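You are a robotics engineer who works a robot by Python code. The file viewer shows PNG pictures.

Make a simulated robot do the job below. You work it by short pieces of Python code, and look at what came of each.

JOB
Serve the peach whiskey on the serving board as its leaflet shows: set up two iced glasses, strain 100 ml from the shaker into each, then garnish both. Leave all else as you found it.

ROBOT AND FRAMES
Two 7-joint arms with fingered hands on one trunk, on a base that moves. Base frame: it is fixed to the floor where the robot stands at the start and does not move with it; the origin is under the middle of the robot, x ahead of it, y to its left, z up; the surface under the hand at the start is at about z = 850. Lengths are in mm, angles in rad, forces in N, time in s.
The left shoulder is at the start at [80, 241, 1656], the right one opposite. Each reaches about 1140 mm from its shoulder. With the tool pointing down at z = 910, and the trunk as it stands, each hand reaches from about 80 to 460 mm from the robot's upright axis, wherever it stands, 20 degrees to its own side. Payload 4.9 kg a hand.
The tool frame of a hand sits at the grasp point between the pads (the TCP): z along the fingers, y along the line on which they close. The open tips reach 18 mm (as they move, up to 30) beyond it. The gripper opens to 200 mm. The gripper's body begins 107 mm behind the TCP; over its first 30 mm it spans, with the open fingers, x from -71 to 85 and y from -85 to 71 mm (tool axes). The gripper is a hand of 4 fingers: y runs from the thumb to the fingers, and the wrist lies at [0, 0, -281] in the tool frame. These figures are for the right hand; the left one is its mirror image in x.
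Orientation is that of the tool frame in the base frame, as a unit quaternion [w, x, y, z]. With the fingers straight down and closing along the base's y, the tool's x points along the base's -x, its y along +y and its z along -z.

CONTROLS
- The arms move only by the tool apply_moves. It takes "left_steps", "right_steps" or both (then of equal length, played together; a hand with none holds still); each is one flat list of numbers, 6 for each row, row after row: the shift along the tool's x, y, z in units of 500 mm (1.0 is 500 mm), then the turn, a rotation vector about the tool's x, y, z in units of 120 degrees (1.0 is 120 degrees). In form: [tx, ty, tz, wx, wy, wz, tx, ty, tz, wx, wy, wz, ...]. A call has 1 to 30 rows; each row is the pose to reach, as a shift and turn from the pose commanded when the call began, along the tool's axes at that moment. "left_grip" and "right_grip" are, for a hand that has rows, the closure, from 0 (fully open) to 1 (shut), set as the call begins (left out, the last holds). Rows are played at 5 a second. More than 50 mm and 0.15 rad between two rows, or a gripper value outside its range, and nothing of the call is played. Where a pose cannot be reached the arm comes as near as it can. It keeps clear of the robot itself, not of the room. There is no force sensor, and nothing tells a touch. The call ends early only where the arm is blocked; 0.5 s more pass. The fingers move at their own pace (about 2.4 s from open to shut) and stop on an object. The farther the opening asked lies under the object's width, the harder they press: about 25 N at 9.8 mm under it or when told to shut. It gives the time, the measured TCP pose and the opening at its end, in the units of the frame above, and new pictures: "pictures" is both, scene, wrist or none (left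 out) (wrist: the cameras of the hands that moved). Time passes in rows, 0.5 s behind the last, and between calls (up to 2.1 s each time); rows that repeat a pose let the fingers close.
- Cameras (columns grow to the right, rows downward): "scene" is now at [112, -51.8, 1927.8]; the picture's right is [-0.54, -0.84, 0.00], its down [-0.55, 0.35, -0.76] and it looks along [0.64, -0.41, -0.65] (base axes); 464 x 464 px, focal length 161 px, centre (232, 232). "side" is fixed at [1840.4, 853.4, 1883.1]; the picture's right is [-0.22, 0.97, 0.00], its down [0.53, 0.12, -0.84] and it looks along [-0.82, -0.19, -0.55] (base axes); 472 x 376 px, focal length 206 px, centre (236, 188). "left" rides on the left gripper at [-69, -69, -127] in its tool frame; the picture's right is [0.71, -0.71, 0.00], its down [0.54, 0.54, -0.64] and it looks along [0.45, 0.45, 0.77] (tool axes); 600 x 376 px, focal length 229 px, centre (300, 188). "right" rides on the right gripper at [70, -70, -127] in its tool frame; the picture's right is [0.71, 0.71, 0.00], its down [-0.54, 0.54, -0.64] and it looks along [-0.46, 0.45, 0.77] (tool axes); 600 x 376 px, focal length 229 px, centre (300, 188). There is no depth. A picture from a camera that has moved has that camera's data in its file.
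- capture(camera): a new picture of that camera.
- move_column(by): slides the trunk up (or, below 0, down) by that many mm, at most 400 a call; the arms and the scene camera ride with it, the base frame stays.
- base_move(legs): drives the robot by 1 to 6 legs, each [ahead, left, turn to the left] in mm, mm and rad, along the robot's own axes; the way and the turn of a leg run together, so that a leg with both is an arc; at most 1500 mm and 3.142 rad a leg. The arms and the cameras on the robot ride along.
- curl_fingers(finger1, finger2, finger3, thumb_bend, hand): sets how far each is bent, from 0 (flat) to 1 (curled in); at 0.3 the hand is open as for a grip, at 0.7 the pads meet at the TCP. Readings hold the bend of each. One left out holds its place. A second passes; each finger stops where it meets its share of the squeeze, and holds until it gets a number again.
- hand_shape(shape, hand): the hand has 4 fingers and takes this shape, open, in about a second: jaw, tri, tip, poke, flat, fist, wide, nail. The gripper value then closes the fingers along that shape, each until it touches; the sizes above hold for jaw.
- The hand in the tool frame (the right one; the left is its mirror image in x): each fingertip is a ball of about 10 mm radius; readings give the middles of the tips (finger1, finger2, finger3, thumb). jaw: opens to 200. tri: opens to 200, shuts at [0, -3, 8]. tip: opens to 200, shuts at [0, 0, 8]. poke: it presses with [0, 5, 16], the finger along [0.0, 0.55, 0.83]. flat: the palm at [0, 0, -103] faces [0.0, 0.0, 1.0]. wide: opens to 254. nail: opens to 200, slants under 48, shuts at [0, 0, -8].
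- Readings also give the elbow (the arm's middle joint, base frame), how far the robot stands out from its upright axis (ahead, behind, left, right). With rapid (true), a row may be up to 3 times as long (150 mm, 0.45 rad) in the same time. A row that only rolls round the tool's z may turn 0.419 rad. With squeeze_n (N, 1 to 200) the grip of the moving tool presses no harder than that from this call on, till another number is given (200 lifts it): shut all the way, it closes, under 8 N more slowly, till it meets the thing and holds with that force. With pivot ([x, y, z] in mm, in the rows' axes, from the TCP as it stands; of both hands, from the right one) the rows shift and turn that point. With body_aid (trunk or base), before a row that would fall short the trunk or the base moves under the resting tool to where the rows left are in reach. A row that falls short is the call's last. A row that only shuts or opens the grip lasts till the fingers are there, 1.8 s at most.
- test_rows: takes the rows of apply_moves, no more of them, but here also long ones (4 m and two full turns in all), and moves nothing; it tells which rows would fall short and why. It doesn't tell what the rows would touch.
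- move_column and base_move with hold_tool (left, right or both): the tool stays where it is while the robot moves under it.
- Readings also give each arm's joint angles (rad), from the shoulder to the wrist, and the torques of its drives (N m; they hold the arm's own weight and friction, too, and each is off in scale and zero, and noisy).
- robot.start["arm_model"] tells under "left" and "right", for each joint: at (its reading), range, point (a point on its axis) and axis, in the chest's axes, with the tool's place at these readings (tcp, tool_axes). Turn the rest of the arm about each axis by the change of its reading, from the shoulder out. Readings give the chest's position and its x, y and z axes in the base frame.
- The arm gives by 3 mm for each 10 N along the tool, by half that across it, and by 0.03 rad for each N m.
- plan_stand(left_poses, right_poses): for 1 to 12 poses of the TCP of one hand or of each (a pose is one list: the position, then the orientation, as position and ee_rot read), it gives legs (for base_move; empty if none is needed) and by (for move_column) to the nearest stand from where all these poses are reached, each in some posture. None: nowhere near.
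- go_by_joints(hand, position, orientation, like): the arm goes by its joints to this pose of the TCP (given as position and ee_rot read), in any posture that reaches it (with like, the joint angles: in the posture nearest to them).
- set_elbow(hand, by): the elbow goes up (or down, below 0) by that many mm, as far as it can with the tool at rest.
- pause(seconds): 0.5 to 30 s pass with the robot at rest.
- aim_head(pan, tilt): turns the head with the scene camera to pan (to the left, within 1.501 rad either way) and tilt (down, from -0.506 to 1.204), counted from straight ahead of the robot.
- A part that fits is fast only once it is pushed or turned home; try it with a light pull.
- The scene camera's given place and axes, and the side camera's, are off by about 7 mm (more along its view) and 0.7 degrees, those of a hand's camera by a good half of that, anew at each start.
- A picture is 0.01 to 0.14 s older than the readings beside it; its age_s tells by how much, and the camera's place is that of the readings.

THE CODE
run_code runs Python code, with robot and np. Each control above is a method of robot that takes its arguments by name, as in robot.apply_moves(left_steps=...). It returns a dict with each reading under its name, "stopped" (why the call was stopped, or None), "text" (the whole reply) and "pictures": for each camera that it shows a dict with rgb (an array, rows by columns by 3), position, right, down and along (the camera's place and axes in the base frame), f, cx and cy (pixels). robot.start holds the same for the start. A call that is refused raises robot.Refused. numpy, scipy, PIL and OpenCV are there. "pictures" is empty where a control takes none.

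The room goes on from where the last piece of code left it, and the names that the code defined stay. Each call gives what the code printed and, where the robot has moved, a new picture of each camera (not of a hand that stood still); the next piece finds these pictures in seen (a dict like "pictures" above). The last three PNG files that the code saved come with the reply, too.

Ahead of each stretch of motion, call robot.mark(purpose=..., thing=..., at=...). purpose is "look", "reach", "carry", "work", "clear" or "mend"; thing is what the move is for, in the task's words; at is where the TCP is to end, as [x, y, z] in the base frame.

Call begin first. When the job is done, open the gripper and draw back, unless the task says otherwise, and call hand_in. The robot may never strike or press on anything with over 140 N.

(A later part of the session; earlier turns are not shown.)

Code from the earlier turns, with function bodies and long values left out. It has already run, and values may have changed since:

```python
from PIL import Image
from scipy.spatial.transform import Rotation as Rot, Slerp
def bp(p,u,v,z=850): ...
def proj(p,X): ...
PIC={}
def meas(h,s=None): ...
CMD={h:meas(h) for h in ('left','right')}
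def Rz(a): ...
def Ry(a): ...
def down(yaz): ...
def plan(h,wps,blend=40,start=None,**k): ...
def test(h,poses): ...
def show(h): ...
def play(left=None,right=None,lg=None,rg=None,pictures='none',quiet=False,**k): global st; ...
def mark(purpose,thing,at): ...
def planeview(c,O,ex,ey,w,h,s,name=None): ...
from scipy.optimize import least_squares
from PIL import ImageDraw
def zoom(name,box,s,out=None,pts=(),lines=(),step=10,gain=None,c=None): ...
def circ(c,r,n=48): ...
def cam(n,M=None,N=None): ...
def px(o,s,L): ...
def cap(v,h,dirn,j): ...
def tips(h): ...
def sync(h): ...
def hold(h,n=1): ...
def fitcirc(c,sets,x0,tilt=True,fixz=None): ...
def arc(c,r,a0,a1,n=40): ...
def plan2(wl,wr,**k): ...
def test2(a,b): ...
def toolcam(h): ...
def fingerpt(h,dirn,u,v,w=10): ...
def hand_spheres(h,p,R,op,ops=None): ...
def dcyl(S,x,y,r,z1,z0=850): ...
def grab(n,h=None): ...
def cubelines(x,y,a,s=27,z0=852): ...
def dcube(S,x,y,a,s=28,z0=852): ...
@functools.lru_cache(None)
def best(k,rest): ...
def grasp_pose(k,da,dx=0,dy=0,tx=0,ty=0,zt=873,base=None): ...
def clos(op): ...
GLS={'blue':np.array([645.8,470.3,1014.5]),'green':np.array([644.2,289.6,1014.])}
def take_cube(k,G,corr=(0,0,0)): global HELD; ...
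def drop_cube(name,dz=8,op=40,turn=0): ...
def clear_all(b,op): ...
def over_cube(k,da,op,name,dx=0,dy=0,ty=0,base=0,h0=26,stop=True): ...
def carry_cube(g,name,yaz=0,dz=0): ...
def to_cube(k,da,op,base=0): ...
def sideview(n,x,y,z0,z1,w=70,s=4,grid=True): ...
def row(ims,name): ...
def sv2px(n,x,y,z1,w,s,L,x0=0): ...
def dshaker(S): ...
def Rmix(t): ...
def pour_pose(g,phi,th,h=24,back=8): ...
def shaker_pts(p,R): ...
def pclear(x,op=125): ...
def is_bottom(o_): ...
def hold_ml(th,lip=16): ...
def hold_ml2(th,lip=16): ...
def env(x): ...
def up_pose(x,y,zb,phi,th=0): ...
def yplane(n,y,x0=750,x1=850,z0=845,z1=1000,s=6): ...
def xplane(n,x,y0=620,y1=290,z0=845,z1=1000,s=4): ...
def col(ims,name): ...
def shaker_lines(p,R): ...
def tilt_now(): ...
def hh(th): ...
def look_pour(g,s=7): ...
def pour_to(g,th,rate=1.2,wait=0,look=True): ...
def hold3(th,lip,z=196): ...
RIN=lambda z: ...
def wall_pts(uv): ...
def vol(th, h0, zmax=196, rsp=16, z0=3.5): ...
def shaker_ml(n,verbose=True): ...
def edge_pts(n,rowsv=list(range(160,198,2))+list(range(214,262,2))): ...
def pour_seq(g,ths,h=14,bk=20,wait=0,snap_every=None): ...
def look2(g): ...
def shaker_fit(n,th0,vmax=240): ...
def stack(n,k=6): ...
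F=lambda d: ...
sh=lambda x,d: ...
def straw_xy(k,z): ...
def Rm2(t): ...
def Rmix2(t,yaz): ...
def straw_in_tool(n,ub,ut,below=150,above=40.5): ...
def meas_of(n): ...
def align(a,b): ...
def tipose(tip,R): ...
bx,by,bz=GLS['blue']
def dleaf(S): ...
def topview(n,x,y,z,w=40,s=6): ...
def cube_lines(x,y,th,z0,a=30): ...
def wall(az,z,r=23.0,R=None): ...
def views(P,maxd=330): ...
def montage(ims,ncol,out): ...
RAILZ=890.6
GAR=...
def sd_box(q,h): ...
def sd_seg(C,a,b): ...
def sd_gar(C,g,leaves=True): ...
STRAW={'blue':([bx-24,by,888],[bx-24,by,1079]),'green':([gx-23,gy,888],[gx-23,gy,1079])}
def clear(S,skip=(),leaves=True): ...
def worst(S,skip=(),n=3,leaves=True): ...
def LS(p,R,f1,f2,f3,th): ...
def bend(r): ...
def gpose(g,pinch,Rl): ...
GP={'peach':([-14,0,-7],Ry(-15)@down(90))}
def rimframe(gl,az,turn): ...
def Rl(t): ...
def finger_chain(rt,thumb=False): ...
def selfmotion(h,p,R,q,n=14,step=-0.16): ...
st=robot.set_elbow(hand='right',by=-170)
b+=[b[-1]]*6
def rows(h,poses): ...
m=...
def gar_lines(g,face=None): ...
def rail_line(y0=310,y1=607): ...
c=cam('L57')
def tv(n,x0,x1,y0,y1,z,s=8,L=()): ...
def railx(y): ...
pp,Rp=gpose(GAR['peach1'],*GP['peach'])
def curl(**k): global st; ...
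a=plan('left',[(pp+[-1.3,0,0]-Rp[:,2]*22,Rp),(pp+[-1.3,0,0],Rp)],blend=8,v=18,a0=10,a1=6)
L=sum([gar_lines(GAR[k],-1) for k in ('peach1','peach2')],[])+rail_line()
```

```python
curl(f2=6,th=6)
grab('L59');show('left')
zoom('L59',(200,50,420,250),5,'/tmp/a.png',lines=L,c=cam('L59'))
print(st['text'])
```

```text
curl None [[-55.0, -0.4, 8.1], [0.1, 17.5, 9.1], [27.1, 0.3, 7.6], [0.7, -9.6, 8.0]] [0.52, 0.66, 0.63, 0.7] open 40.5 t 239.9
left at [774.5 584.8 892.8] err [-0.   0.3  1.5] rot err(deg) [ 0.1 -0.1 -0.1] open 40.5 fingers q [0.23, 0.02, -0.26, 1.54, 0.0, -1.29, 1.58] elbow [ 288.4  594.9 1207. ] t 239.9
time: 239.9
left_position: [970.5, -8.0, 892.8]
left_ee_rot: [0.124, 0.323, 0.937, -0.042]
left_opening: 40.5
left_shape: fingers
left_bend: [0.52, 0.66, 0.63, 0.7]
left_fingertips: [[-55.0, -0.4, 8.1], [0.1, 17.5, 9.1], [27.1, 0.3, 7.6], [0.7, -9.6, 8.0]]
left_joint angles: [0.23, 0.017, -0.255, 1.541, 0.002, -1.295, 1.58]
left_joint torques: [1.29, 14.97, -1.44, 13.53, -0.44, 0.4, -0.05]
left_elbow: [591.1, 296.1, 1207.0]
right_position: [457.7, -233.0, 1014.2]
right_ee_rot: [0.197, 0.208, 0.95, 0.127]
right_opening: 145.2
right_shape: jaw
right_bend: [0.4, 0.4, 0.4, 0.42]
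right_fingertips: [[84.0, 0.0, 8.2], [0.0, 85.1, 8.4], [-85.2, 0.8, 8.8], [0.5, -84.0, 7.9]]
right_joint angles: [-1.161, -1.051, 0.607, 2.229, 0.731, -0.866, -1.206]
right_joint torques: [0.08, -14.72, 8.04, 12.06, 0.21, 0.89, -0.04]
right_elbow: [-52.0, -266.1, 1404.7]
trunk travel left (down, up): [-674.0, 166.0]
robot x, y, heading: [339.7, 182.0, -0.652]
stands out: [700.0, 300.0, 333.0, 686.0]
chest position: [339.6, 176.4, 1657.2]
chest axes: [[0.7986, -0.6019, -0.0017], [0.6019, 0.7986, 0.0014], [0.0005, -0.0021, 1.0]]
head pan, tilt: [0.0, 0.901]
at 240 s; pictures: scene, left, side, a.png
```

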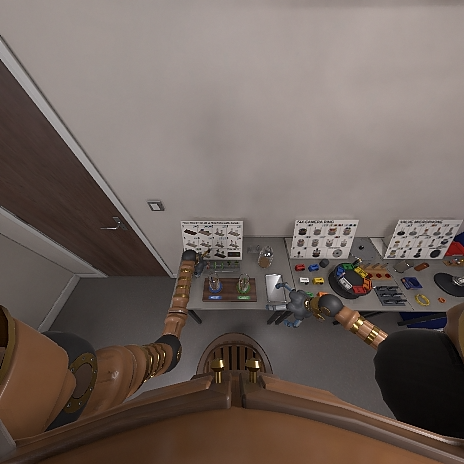

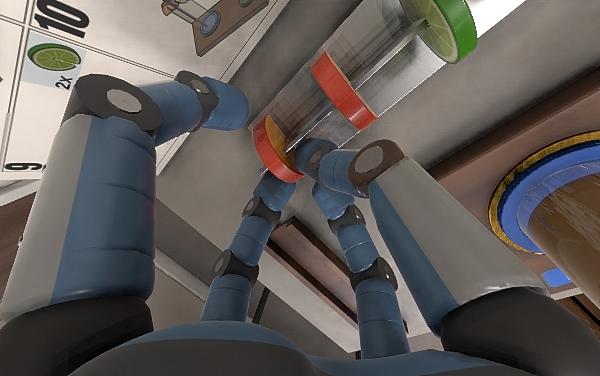

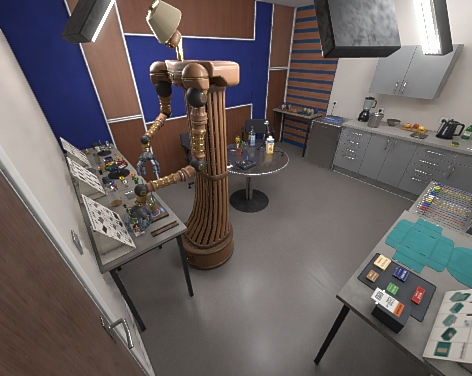

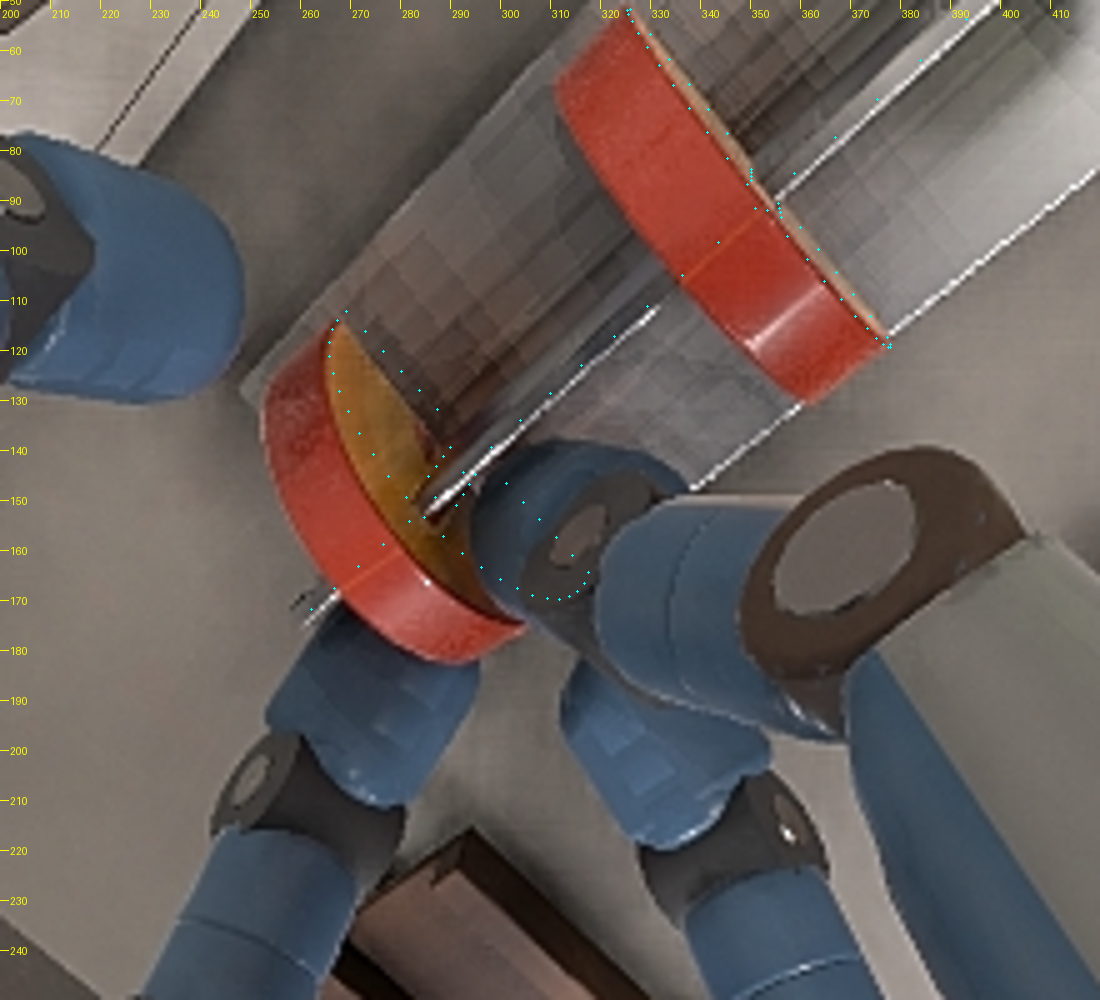

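```python
def gar_spheres(g):
    k=g['kind']
    if k=='peach': P=[[x,0,z,6] for x,z in ((-19,-12),(19,-12),(-15,-3),(15,-3),(0,3.5),(-9,1.5),(9,1.5),(-10,-12),(10,-12))]
    elif k=='lime': P=[[19*np.cos(t),0,-3.3+19*np.sin(t),4.2] for t in np.radians(np.arange(-65,246,22))]
    else: P=[[0,0,8,7],[0,0,25,4],[0,0,45,8],[-16,0,32,5],[16,0,32,5],[-5,0,-10,3],[5,0,-10,3],[-5,0,-21,3],[5,0,-21,3]]
    P=np.array(P,float);return g['S']+P[:,:3]@g['R'].T,P[:,3]
HELD={}
def take(k,g=None):
    g=g or GAR[k];p,R=meas('left');HELD.clear();HELD.update(name=k,kind=g['kind'],S=R.T@(g['S']-p),R=R.T@g['R']);GAR.pop(k,None)
def held_at(p,R): return dict(kind=HELD['kind'],S=p+R@HELD['S'],R=R@HELD['R'])
def pose_for(fr,dz=0):
    R=fr['R']@HELD['R'].T;return (fr['S']+[0,0,dz]-R@HELD['S'],R)
def fingers():
    t=np.array(st['left_fingertips']);return np.hypot(t[:,0],t[:,1])
def check(a,F=None,step=1):
    F=fingers() if F is None else F
    for p,R in a[::step]:
        print(np.round(p),worst(LS(p,R,*F),n=2),'|',worst(gar_spheres(held_at(p,R)),n=1) if HELD else '')
g=dict(GAR['peach1']);g['S']=g['S']+[0,3.6,0];take('peach1',g)
p0,R0=CMD['left'];ph,Rh=pose_for(rimframe('blue',90,-90),27)
w=[(p0+[0,0,38],R0),([762,580,1010],Rz(-38)@R0),([700,545,1062],Rz(-78)@R0),(ph+[10,3,12],Rh),(ph,Rh)]
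a=plan('left',w,blend=22,v=40,w=0.14);o=test('left',a);check(a)
```

```text
every row is in reach
left fingertips at the last pose, as now bent (base frame): [[791.0, -26.0, 1052.0], [837.0, 5.0, 1037.0], [839.0, 36.0, 1031.0], [816.0, 21.0, 1037.0]]
[775. 585. 905.] rail 5.6 peach2 18.9 | rail 2.6
[774. 584. 933.] rail 26.8 peach2 33.6 | rail 22.9
[771. 583. 951.] rail 44.0 peach2 46.4 | rail 40.3
[769. 582. 968.] rail 60.5 peach2 60.8 | rail 56.9
[766. 581. 985.] blue 69.7 peach2 76.4 | peach2 70.0
[ 763.  580. 1002.] blue 71.2 peach2 92.5 | peach2 84.1
[ 756.  577. 1015.] blue 71.2 straw_blue 98.4 | peach2 96.1
[ 743.  570. 1026.] blue 69.3 straw_blue 88.4 | blue 106.4
[ 731.  563. 1036.] blue 68.2 straw_blue 79.1 | blue 89.1
[ 719.  556. 1046.] blue 64.9 straw_blue 72.3 | blue 71.3
[ 706.  549. 1057.] blue 58.5 straw_blue 69.2 | blue 56.2
[ 686.  538. 1060.] blue 44.7 straw_blue 59.0 | blue 35.8
[ 663.  525. 1057.] straw_blue 29.6 blue 30.9 | blue 21.5
[ 648.  518. 1051.] straw_blue 12.7 blue 22.0 | blue 16.2
[ 643.  517. 1045.] straw_blue 8.4 blue 16.6 | blue 11.3
at 240 s; pictures: scene, side
```

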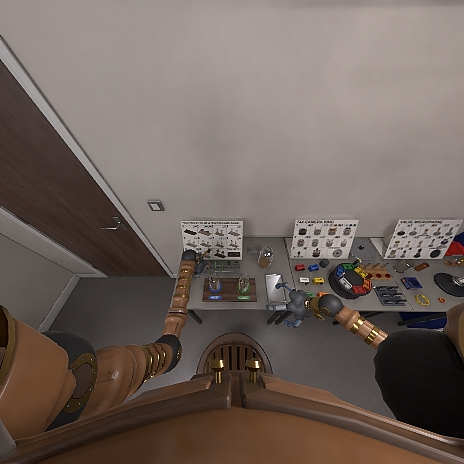

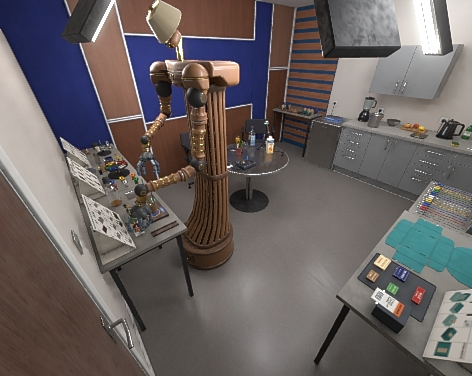

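```python
a=plan('left',w,blend=22,v=40,w=0.14,a0=9)
mark('carry','peach slice',pose_for(rimframe('blue',90,-90))[0])
play(left=a,pictures='wrist');grab('L60');grab('R60')
print(st['left_fingertips'])
def look(n,gl,box=(200,50,420,250),s=5,out='/tmp/a.png',face=-1):
    g=held_at(*meas('left')) if HELD else None
    L=(gar_lines(g,face) if g else [])+[circ(GLS[gl],28.3)]
    return zoom(n,box,s,out,lines=L,c=cam(n))
look('L60','blue')
look('R60','blue',(300,200,380,290),10,None).rotate(180).save('/tmp/b.png')
```

```text
left at [ 643.5  516.2 1044.8] err [ 1.  -0.5  0. ] rot err(deg) [0.3 0.2 0.2] open 40.5 fingers q [0.23, -0.09, -0.23, 2.02, 0.25, -1.93, 0.09] elbow [ 242.6  579.9 1207.8] t 243.6
[[-55.0, -0.4, 8.1], [0.1, 19.7, 10.4], [27.8, -0.4, 7.4], [0.7, -7.1, 6.0]]
at 244 s; pictures: scene, left, side, a.png, b.png
```

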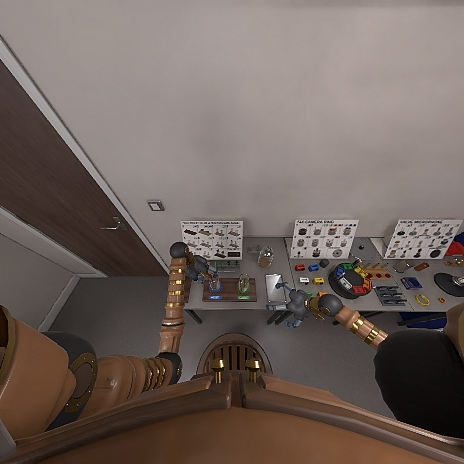

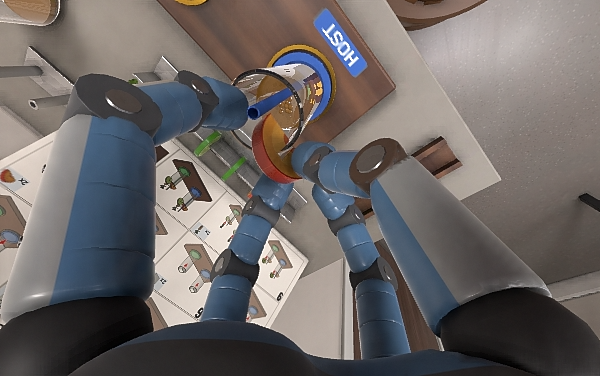

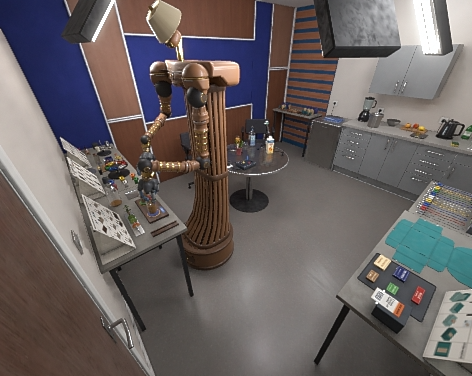

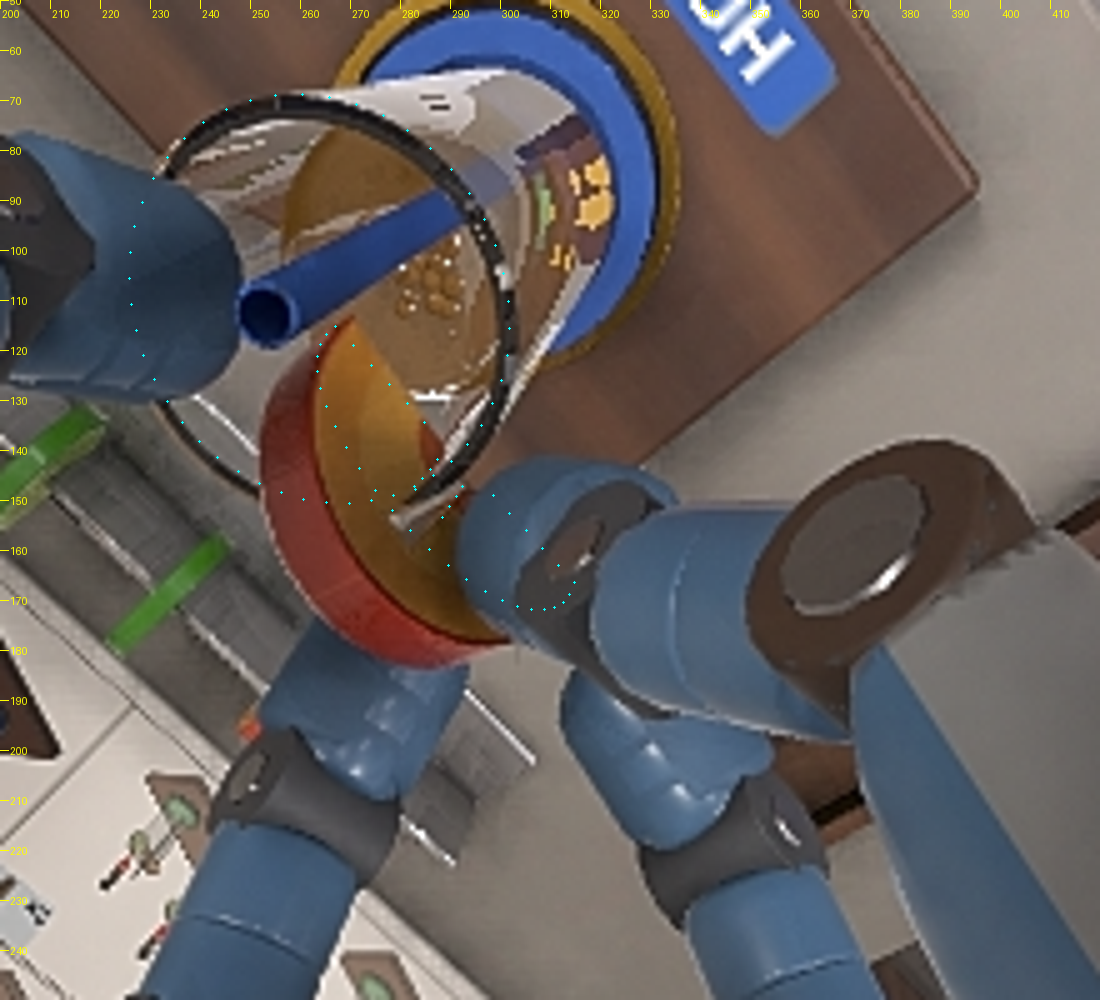

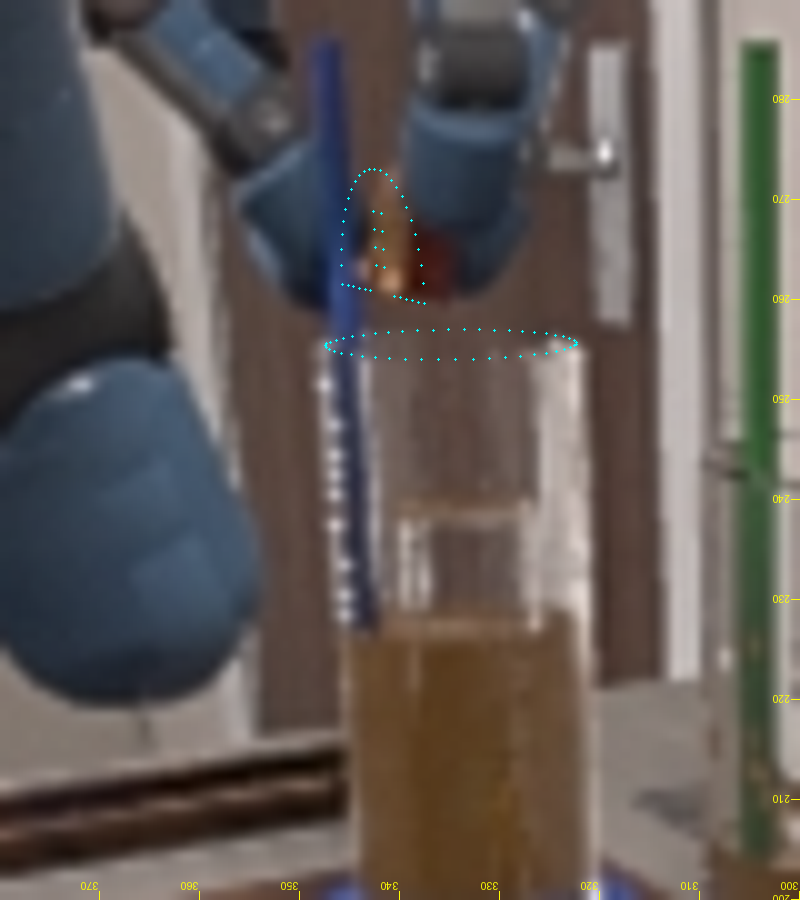

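```python
montage([zoom('L58',(248,105,322,190),12,None,step=5,gain=1.4),zoom('L60',(246,105,320,190),12,None,step=5,gain=1.4)],2,'/tmp/a.png')
```

```text
at 244 s; pictures: a.png
```

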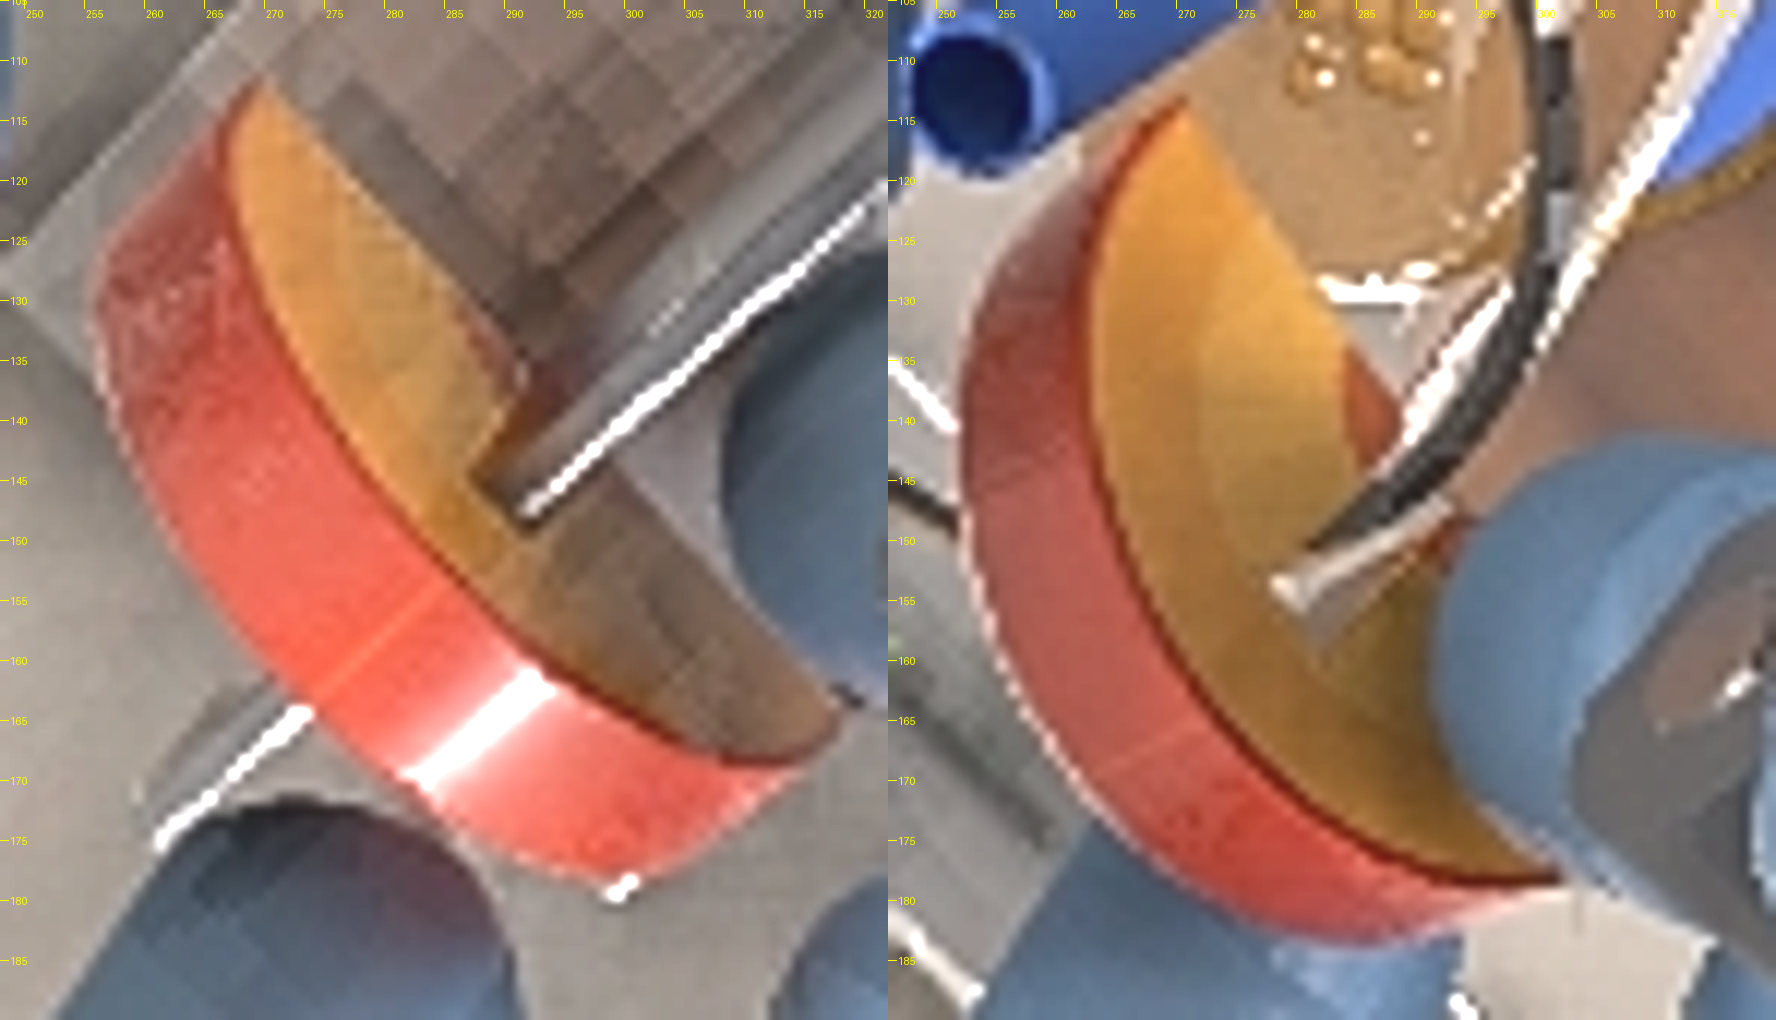

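```python
def P_(o,s,pts,dx=0): return np.array([[o[0]+(u-dx)/s,o[1]+v/s] for u,v in pts])
SH=dict(pa=24.8,pb=27.5,pz=-18.0,pt=6.0,pw=2.15,pe=2.0, lr=23.0,lz=-3.3,lt=3.95,lw=2.15)
def arc(kind,sh):
    if kind=='peach':
        t=np.radians(np.linspace(0,180,361));e=2/sh['pe'];return np.c_[sh['pa']*np.sign(np.cos(t))*np.abs(np.cos(t))**e,sh['pz']+sh['pb']*np.abs(np.sin(t))**e],sh['pt']
    t=np.radians(np.linspace(-90,270,721));return np.c_[sh['lr']*np.cos(t),sh['lz']+sh['lr']*np.sin(t)],sh['lt']
def dcurve(uv,pts):
    d=np.linalg.norm(pts[:,None]-uv[None],axis=2);i=d.argmin(1).clip(1,len(uv)-2);t=uv[i+1]-uv[i-1];t/=np.linalg.norm(t,axis=1)[:,None];q=pts-uv[i]
    return q[:,0]*t[:,1]-q[:,1]*t[:,0]
def gres(c,g,ob,sh):
    A,h=arc(g['kind'],sh);r=[];W=lambda P: g['S']+np.atleast_2d(P)@g['R'].T
    for key,s in (('near',-1),('far',1)):
        if key in ob: r.append(dcurve(proj(c,W(np.c_[A[:,0],np.full(len(A),s*h),A[:,1]])),ob[key]))
    for fn,uv in ob.get('pts',[]): r.append((proj(c,W(fn(sh)))[0]-uv)*1.3)
    for fa,fb,pts in ob.get('lines',[]):
        r.append(dcurve(proj(c,W(np.linspace(np.array(fa(sh),float),np.array(fb(sh),float),60))),pts))
    return np.concatenate(r)
def gmove(g,x): return dict(kind=g['kind'],S=g['S']+g['R']@x[:3],R=g['R']@Rot.from_rotvec(np.radians(x[3:6])).as_matrix())
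fA=lambda s:[s['pa'],-s['pt'],s['pz']];fB=lambda s:[-s['pa'],-s['pt'],s['pz']]
fs1=lambda s:[s['pw'],-s['pt'],0];fs2=lambda s:[-s['pw'],-s['pt'],0]
fn_=lambda s:[0,-s['pt'],s['pz']+s['pb']];ff_=lambda s:[0,s['pt'],s['pz']+s['pb']]
o=(248,105);q=P_(o,12,[(262,80),(843,705),(470,475),(526,533),(435,580),(300,705)])
ob58=dict(near=P_(o,12,[(224,140),(237,240),(287,367),(367,492),(468,607),(578,693),(690,751),(780,766)]),far=P_(o,12,[(92,340),(125,460),(200,590),(430,815),(540,872)]),pts=list(zip((fA,fB,fs1,fs2,fn_,ff_),q)))
o=(246,105);q=P_(o,12,[(1187,98),(1268,578),(1312,658),(1202,724),(1078,780)],888)
ob60=dict(near=P_(o,12,[(1126,148),(1089,240),(1080,370),(1100,511),(1146,632),(1227,758),(1338,842),(1450,882),(1550,884)],888),far=P_(o,12,[(968,340),(957,460),(975,590),(1020,700),(1090,800),(1180,885),(1280,935),(1370,945)],888),pts=list(zip((fA,fs1,fs2,fn_,ff_),q)),lines=[(fA,fB,P_(o,12,[(1260,212),(1345,340)],888))])
g58=dict(kind='peach',S=np.array([railx(584.4),584.4,RAILZ]),R=Rz(-0.4));g60=held_at(*meas('left'))
T=tips('left');mid=(T[1]+T[3])/2
ks=['pa','pb','pz','pt','pw','pe']
def f(x):
    sh=dict(SH);sh.update(zip(ks,x[12:]));a=gmove(g58,x[:6]);b=gmove(g60,x[6:12])
    return np.r_[gres(cam('L58'),a,ob58,sh)/0.35,gres(cam('L60'),b,ob60,sh)/0.35,x[:6]/[1,1,0.7,1,1,1],(mid-b['S'])@b['R'][:,1]/0.7,(x[12:]-[SH[k] for k in ks])/[1,1,0.7,.5,.5,.3]]
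o=least_squares(f,np.r_[np.zeros(12),[SH[k] for k in ks]]);sd=np.sqrt(np.diag(np.linalg.inv(o.jac.T@o.jac)))
print(np.round(o.x,2).tolist(),o.cost,np.round(sd,2).tolist(),sep='\n')
SH.update(zip(ks,o.x[12:]));g=gmove(g60,o.x[6:12]);print('S',g['S'],'rot vs target',np.degrees(Rot.from_matrix(g['R']@Rz(-90).T).as_rotvec()),'pinch in peach frame',(mid-g['S'])@g['R'],(T[[1,3]]-g['S'])@g['R'])
def gar_lines(g,face=None):
    k=g['kind'];out=[]
    if k=='peach': A,h=arc(k,SH);P=np.r_[A[::15],[[s*x,SH['pz']] for s in (-1,1) for x in (8,12,16,20)],[[s*SH['pw'],z] for s in (-1,1) for z in (0,-3,-6,-9,-12)]]
    elif k=='lime': A,h=arc(k,SH);P=np.r_[A[20:-19:20],[[s*SH['lw'],z] for s in (-1,1) for z in (0,-5,-10,-15,-20,-25)]]
    else: P=np.array([[s*6,z] for s in (-1,1) for z in (14,10,5,0,-5,-10,-15,-20,-23.5)]+[[x,14] for x in (-3,0,3)]+[[s*2.2,z] for s in (-1,1) for z in (0,-5,-10,-15,-19)]);h=5
    for s in ((-1,1) if face is None else (face,)): out.append(g['S']+np.c_[P[:,0],np.full(len(P),s*h),P[:,1]]@g['R'].T)
    return out
take('peach1',g)
montage([look('L60','blue',(220,60,320,190),8,None,None),look('R60','blue',(315,240,365,285),16,None,None).rotate(180)],2,'/tmp/a.png')
```

```text
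left tips tool [[-55.0, -0.4, 8.1], [0.1, 19.7, 10.4], [27.8, -0.4, 7.4], [0.7, -7.1, 6.0]] bend [0.52, 0.65, 0.63, 0.69]
[-0.0, -0.88, 0.55, -0.94, 0.28, 0.13, 0.82, 3.86, 1.11, -18.21, 0.79, -8.96, 24.36, 27.22, -17.21, 5.46, 2.24, 2.0]
35.33306528847378
[0.09, 0.3, 0.6, 0.49, 0.32, 0.27, 0.1, 0.36, 0.68, 0.85, 0.49, 0.57, 0.14, 0.44, 0.35, 0.08, 0.08, 0.03]
S [ 650.7  497.4 1043.6] rot vs target [ 1.1 18.4 -8.7] pinch in peach frame [-16.9  -1.2  -7.5] [[-18.1  12.1  -5.2]
 [-15.7 -14.5  -9.7]]
at 244 s; pictures: a.png
```

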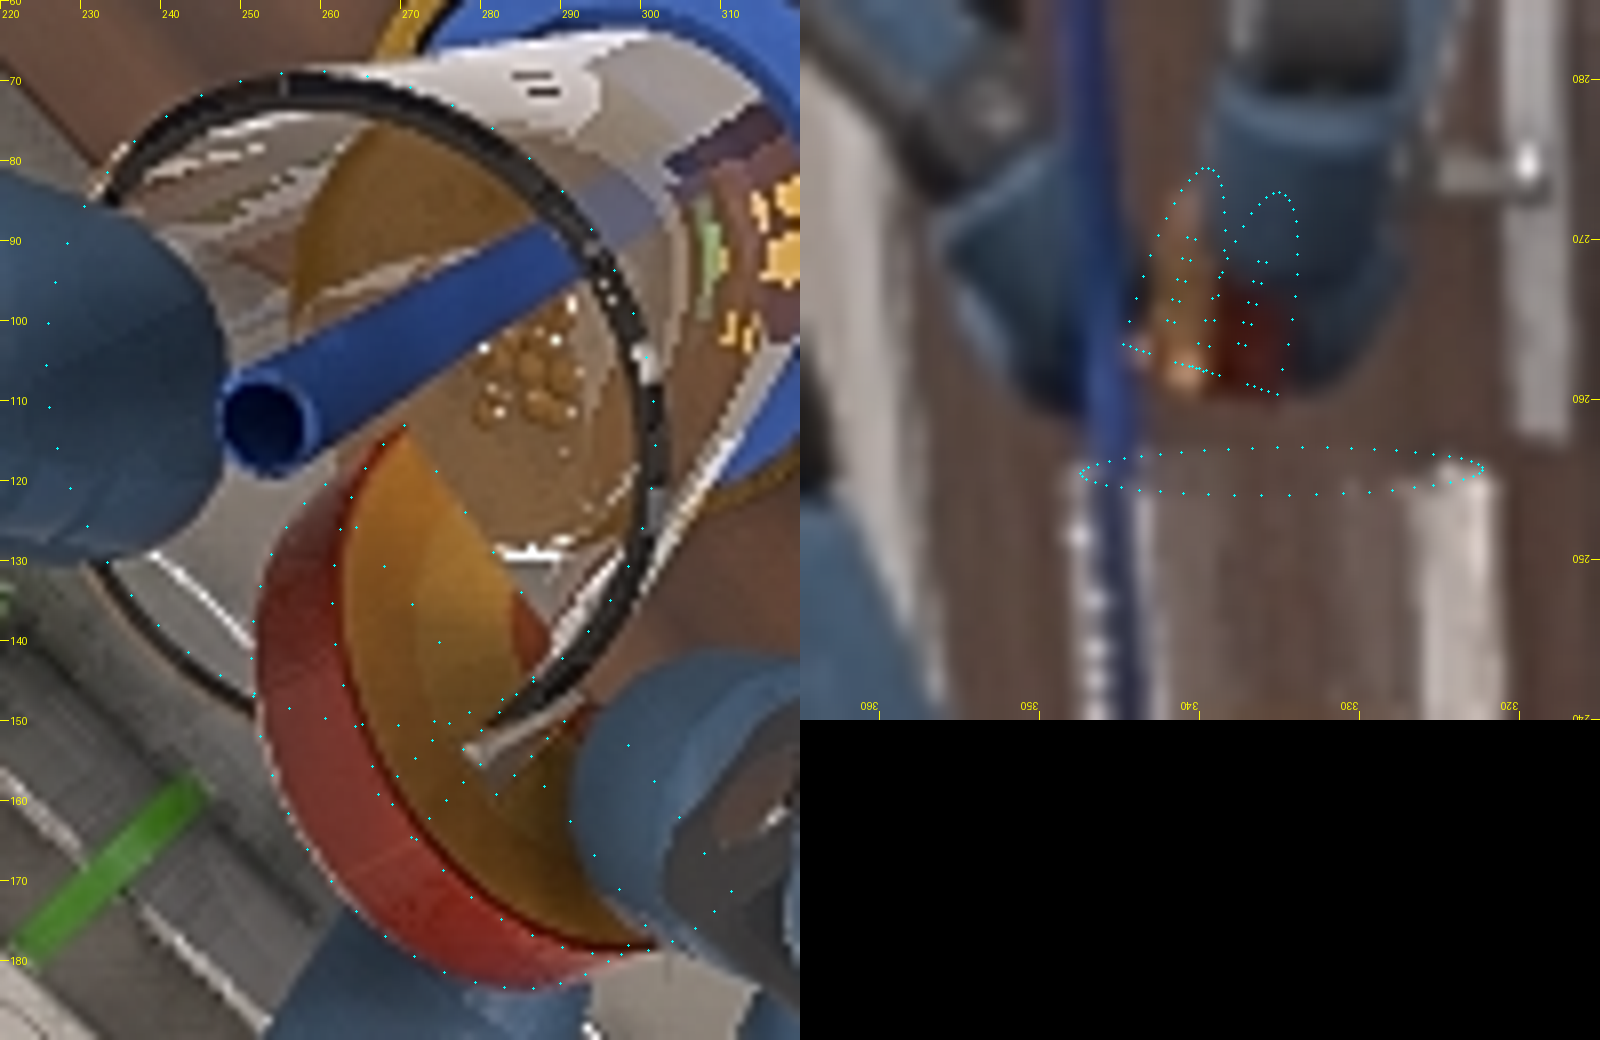

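```python
def fitrim(n,pts,z,x0):
    c=cam(n);t=np.linspace(0,2*np.pi,721)
    f=lambda x: dcurve(proj(c,np.c_[x[0]+28.3*np.cos(t),x[1]+28.3*np.sin(t),0*t+z]),pts)
    o=least_squares(f,x0);return o.x,np.round(o.fun,2)
pts=P_((220,60),8,[(150,143),(210,105),(290,88),(380,105),(480,150),(560,215),(625,305),(652,400),(654,480),(632,580),(585,650),(520,710),(225,700),(150,648),(110,595)])
print(fitrim('L60',pts,1015.6,[bx,by]))
print('straw top',bp(cam('L60'),253.0,112.6,1080))
for tilt in (0,4,8):
  for yaw in (0,3):
    fr=rimframe('blue',90,-90);fr['R']=Ry(tilt)@Rz(yaw)@fr['R']
    for dz in (20,0):
        p,R=pose_for(fr,dz);print(tilt,yaw,dz,np.round(p,1),worst(LS(p,R,*fingers()),n=3),'open:',worst(LS(p,R,55,24,28,16),n=2))
```

```text
(array([647.2, 471.3]), array([-0.6, -1. , -0.8,  0.4,  0.5,  0. , -0.8, -0.7, -0.4, -0.6, -0.1, -0.6, -0.6, -1.2, -0.8]))
straw top [ 623.   472.4 1080. ]
0 0 20 [ 635.9  516.1 1033.7] blue 7.1 straw_blue 8.2 green 129.1 open: blue 7.8 straw_blue 8.2
0 0 0 [ 635.9  516.1 1013.7] straw_blue 4.0 blue 4.9 board 119.5 open: straw_blue 4.0 blue 6.9
0 3 20 [ 635.   515.6 1033.7] blue 6.7 straw_blue 10.0 green 128.6 open: blue 7.2 straw_blue 10.0
0 3 0 [ 635.   515.6 1013.7] blue 4.4 straw_blue 4.5 board 119.5 open: straw_blue 4.5 blue 6.2
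4 0 20 [ 635.8  516.1 1034.4] blue 7.8 straw_blue 8.6 green 129.2 open: straw_blue 8.6 blue 8.8
4 0 0 [ 635.8  516.1 1014.4] straw_blue 4.8 blue 5.1 board 120.1 open: straw_blue 4.8 blue 7.3
4 3 20 [ 634.9  515.6 1034.5] blue 7.5 straw_blue 10.4 green 128.7 open: blue 8.2 straw_blue 10.4
4 3 0 [ 634.9  515.6 1014.5] blue 4.7 straw_blue 5.8 board 120.3 open: straw_blue 5.8 blue 6.6
8 0 20 [ 635.7  516.1 1035.1] blue 8.6 straw_blue 9.0 green 129.3 open: straw_blue 9.0 blue 9.9
8 0 0 [ 635.7  516.1 1015.1] blue 5.3 straw_blue 6.8 board 120.9 open: straw_blue 6.8 blue 7.7
8 3 20 [ 634.8  515.6 1035.2] blue 8.3 straw_blue 10.9 green 128.8 open: blue 9.3 straw_blue 10.9
8 3 0 [ 634.8  515.6 1015.2] blue 4.9 straw_blue 8.1 board 121.2 open: blue 7.1 straw_blue 8.1
at 244 s; pictures: none, as the robot has not moved
```

```python
GLS['blue']=(647.0,471.2,1015.6);bx,by,bz=GLS['blue'];STRAW['blue']=([621.8,471.8,888],[623,472.4,1080])
def rimframe(gl,az,turn,r=28.1): x,y,z=GLS[gl];return dict(S=np.array([x+r*np.cos(np.radians(az)),y+r*np.sin(np.radians(az)),z]),R=Rz(turn))
def comp(pose,k=1.0):
    p,R=meas('left');return (pose[0]-k*(p-CMD['left'][0]),pose[1])
fr=rimframe('blue',90,-90);fr['R']=Ry(2)@Rz(1)@fr['R']
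a=plan('left',[comp(pose_for(fr,21.5),0.7)],v=20,w=0.1,a0=10,a1=8);o=test('left',a);check(a)
assert 'short' not in o['text']
play(left=a,pictures='wrist');grab('L61');grab('R61');print(st['left_fingertips'])
montage([look('L61','blue',(230,70,330,195),9,None,None),look('R61','blue',(315,235,365,285),16,None,None).rotate(180)],2,'/tmp/a.png')
print(held_at(*meas('left'))['S'],fr['S'])
```

```text
every row is in reach
left fingertips at the last pose, as now bent (base frame): [[792.0, -26.0, 1044.0], [838.0, 9.0, 1031.0], [835.0, 41.0, 1021.0], [814.0, 22.0, 1029.0]]
[ 642.  517. 1043.] straw_blue 9.5 blue 14.6 | blue 11.2
[ 640.  517. 1041.] straw_blue 9.7 blue 12.4 | blue 9.6
[ 638.  517. 1038.] straw_blue 9.9 blue 10.3 | blue 8.2
[ 637.  517. 1036.] blue 9.0 straw_blue 9.9 | blue 7.3
[ 636.  517. 1036.] blue 8.4 straw_blue 9.9 | blue 6.8
left at [ 637.4  516.  1037.3] err [ 1.4 -1.   1.7] rot err(deg) [0.3 0.1 0.2] open 40.5 fingers q [0.27, -0.33, -0.23, 2.17, 0.19, -1.55, 0.09] elbow [ 139.5  551.5 1218.2] t 245.0
[[-55.0, -0.4, 8.1], [0.1, 19.7, 10.4], [27.8, -0.4, 7.4], [0.7, -7.1, 6.0]]
[ 647.7  498.6 1038.7] [ 647.   499.3 1015.6]
at 245 s; pictures: scene, left, side, a.png
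```

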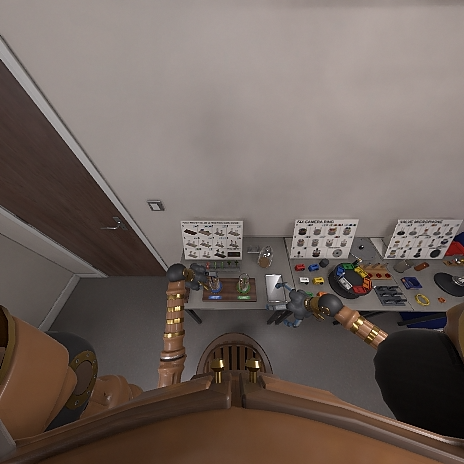

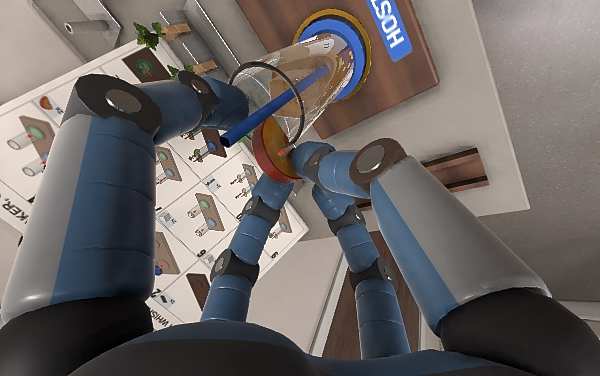

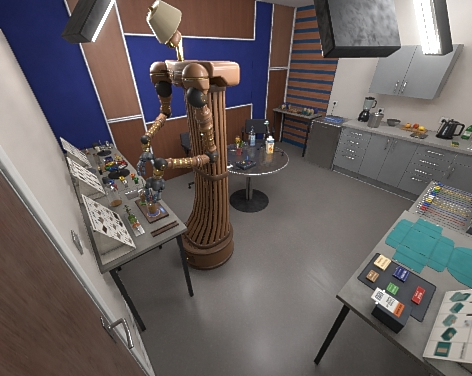

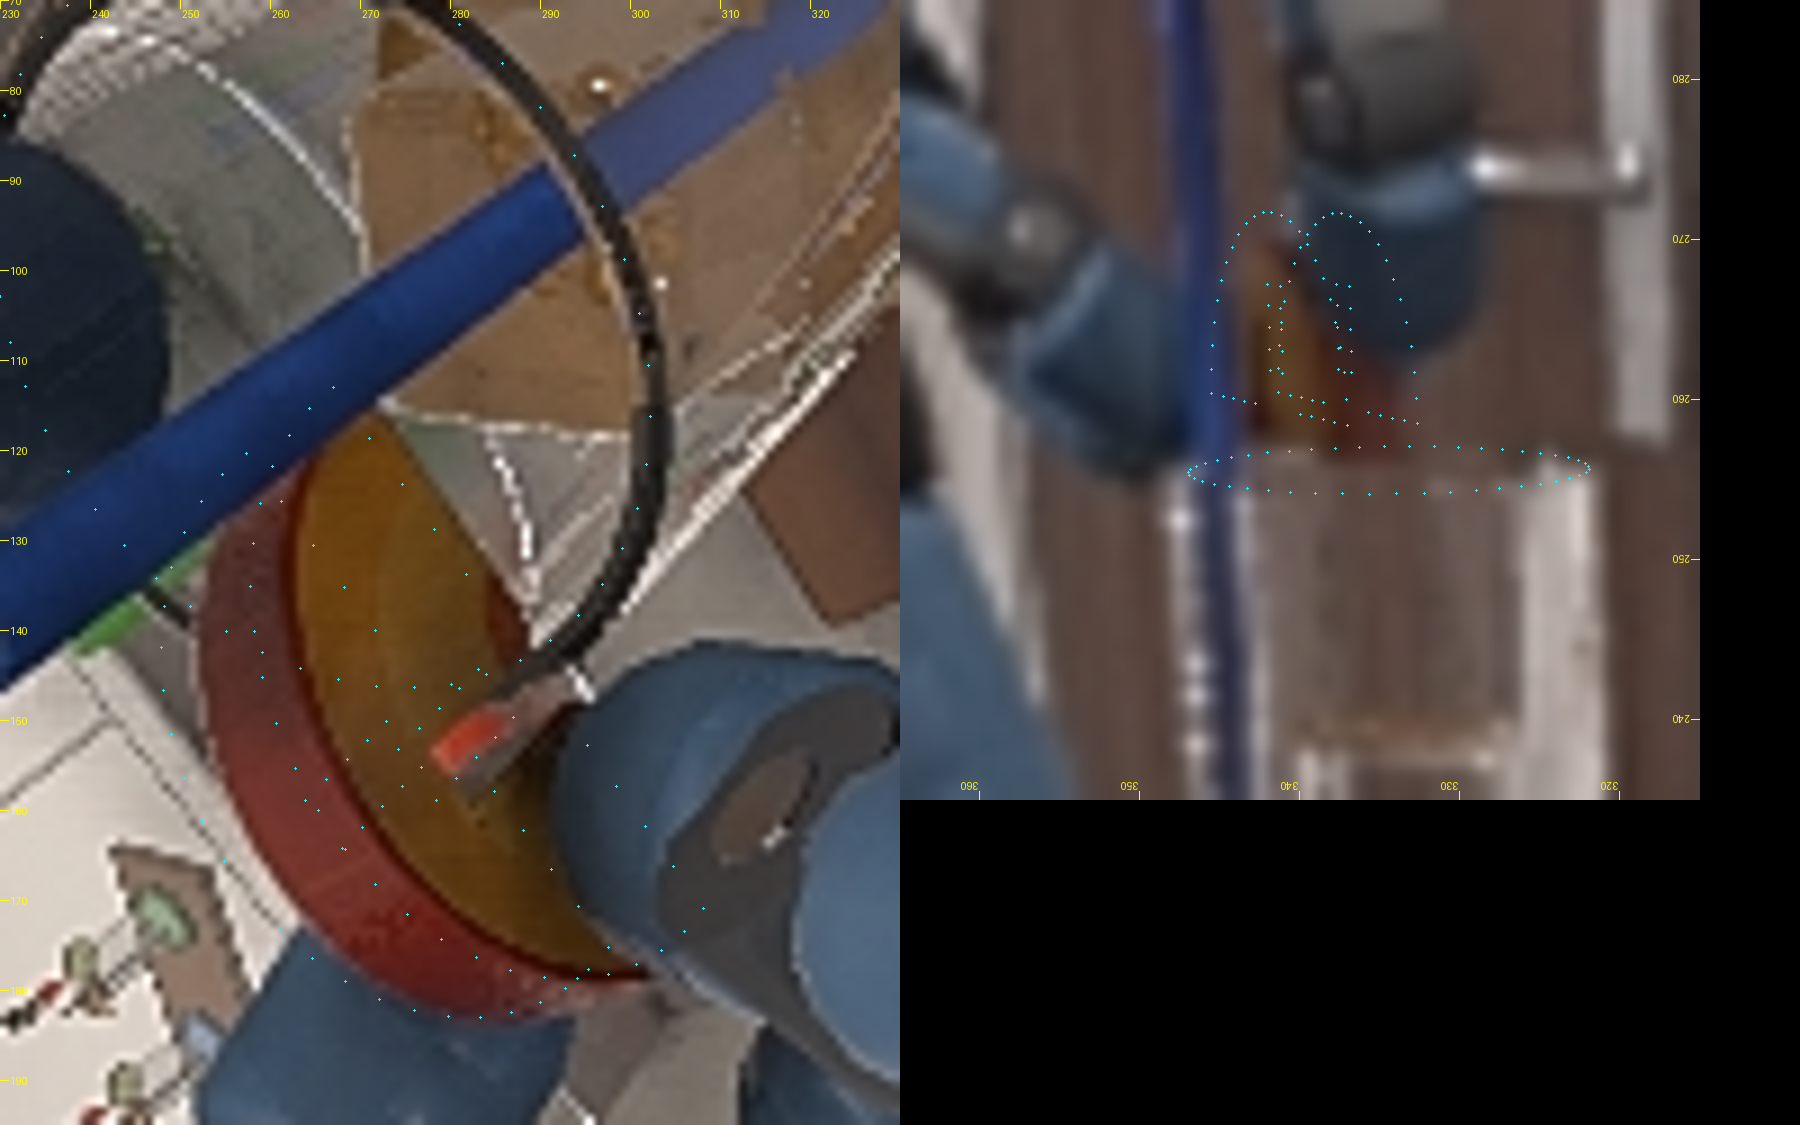

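```python
def camRT(n): c=cam(n);return c['position'],np.stack([c['right'],c['down'],c['along']],1)
def setcam(n,g): p,A=camRT(n);HELD.update(Sc=A.T@(g['S']-p),Rc=A.T@g['R'])
def held_in(n): p,A=camRT(n);return dict(kind=HELD['kind'],S=p+A@HELD['Sc'],R=A@HELD['Rc'])
setcam('L60',g)
def look(n,gl,box=(200,50,420,250),s=5,out='/tmp/a.png',face=-1,src=None,rim=None):
    g=held_in(src or n) if HELD else None
    L=(gar_lines(g,face) if g else [])+[circ(GLS[gl] if rim is None else rim,28.3)]
    return zoom(n,box,s,out,lines=L,c=cam(n))
def autorim(n,x0,z,mask=None,w=3.5,free_z=False):
    c=cam(n);G=c['rgb'].astype(float).mean(2);x=np.r_[x0,z].astype(float)
    from scipy.ndimage import map_coordinates as mc
    for it in range(2):
        t=np.radians(np.arange(0,360,4));pts=[]
        for a in t:
            rr=np.arange(-w,w+.01,0.1)+28.3;P=np.c_[x[0]+rr*np.cos(a),x[1]+rr*np.sin(a),0*rr+x[2]];uv=proj(c,P)
            if uv.min()<1 or uv[:,0].max()>598 or uv[:,1].max()>374: continue
            if mask is not None and not mask(np.degrees(a)): continue
            v=mc(G,[uv[:,1]-.5,uv[:,0]-.5],order=1);bg=min(v[:4].mean(),v[-4:].mean());lo=v.min()
            if bg-lo<25 or lo>75: continue
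            wt=np.clip((bg+lo)/2-v,0,None);wt=(wt>0)*1.0;pts.append(wt@uv/wt.sum())
        pts=np.array(pts);tt=np.linspace(0,2*np.pi,721)
        f=lambda y: np.r_[dcurve(proj(c,np.c_[y[0]+y[3]*np.cos(tt),y[1]+y[3]*np.sin(tt),0*tt+y[2]]),pts)/0.3,(y[2]-z)/(2 if free_z else 0.01),(y[3]-28.3)/0.3]
        o=least_squares(f,np.r_[x,28.3],loss='soft_l1');x=o.x[:3]
    return o.x,len(pts),np.sqrt(np.mean(o.fun[:-2]**2))*0.3
for n in ('L60','L61'):
    print(n,autorim(n,[bx,by],bz),autorim(n,[bx,by],bz,free_z=True),held_in(n)['S'],np.degrees(Rot.from_matrix(held_in(n)['R']@Rz(-90).T).as_rotvec()))
rim=autorim('L61',[bx,by],bz)[0][:3]
montage([look('L61','blue',(220,55,320,190),8,None,None,rim=rim),look('R61','blue',(315,235,365,285),16,None,None,src='L61',rim=rim).rotate(180)],2,'/tmp/a.png')
```

```text
L60 (array([ 647.1,  471.3, 1015.6,   28.3]), 58, np.float64(0.4030243181150819)) (array([ 647. ,  471.3, 1015.8,   28.3]), 57, np.float64(0.4075770892648795)) [ 650.7  497.4 1043.6] [ 1.1 18.4 -8.7]
L61 (array([ 647.4,  471.9, 1015.6,   28.7]), 46, np.float64(0.25021308967427014)) (array([ 646.5,  471.9, 1016.8,   28.4]), 46, np.float64(0.2468890468239806)) [ 645.6  500.  1038.5] [0.3 2.2 1.1]
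at 245 s; pictures: a.png
```

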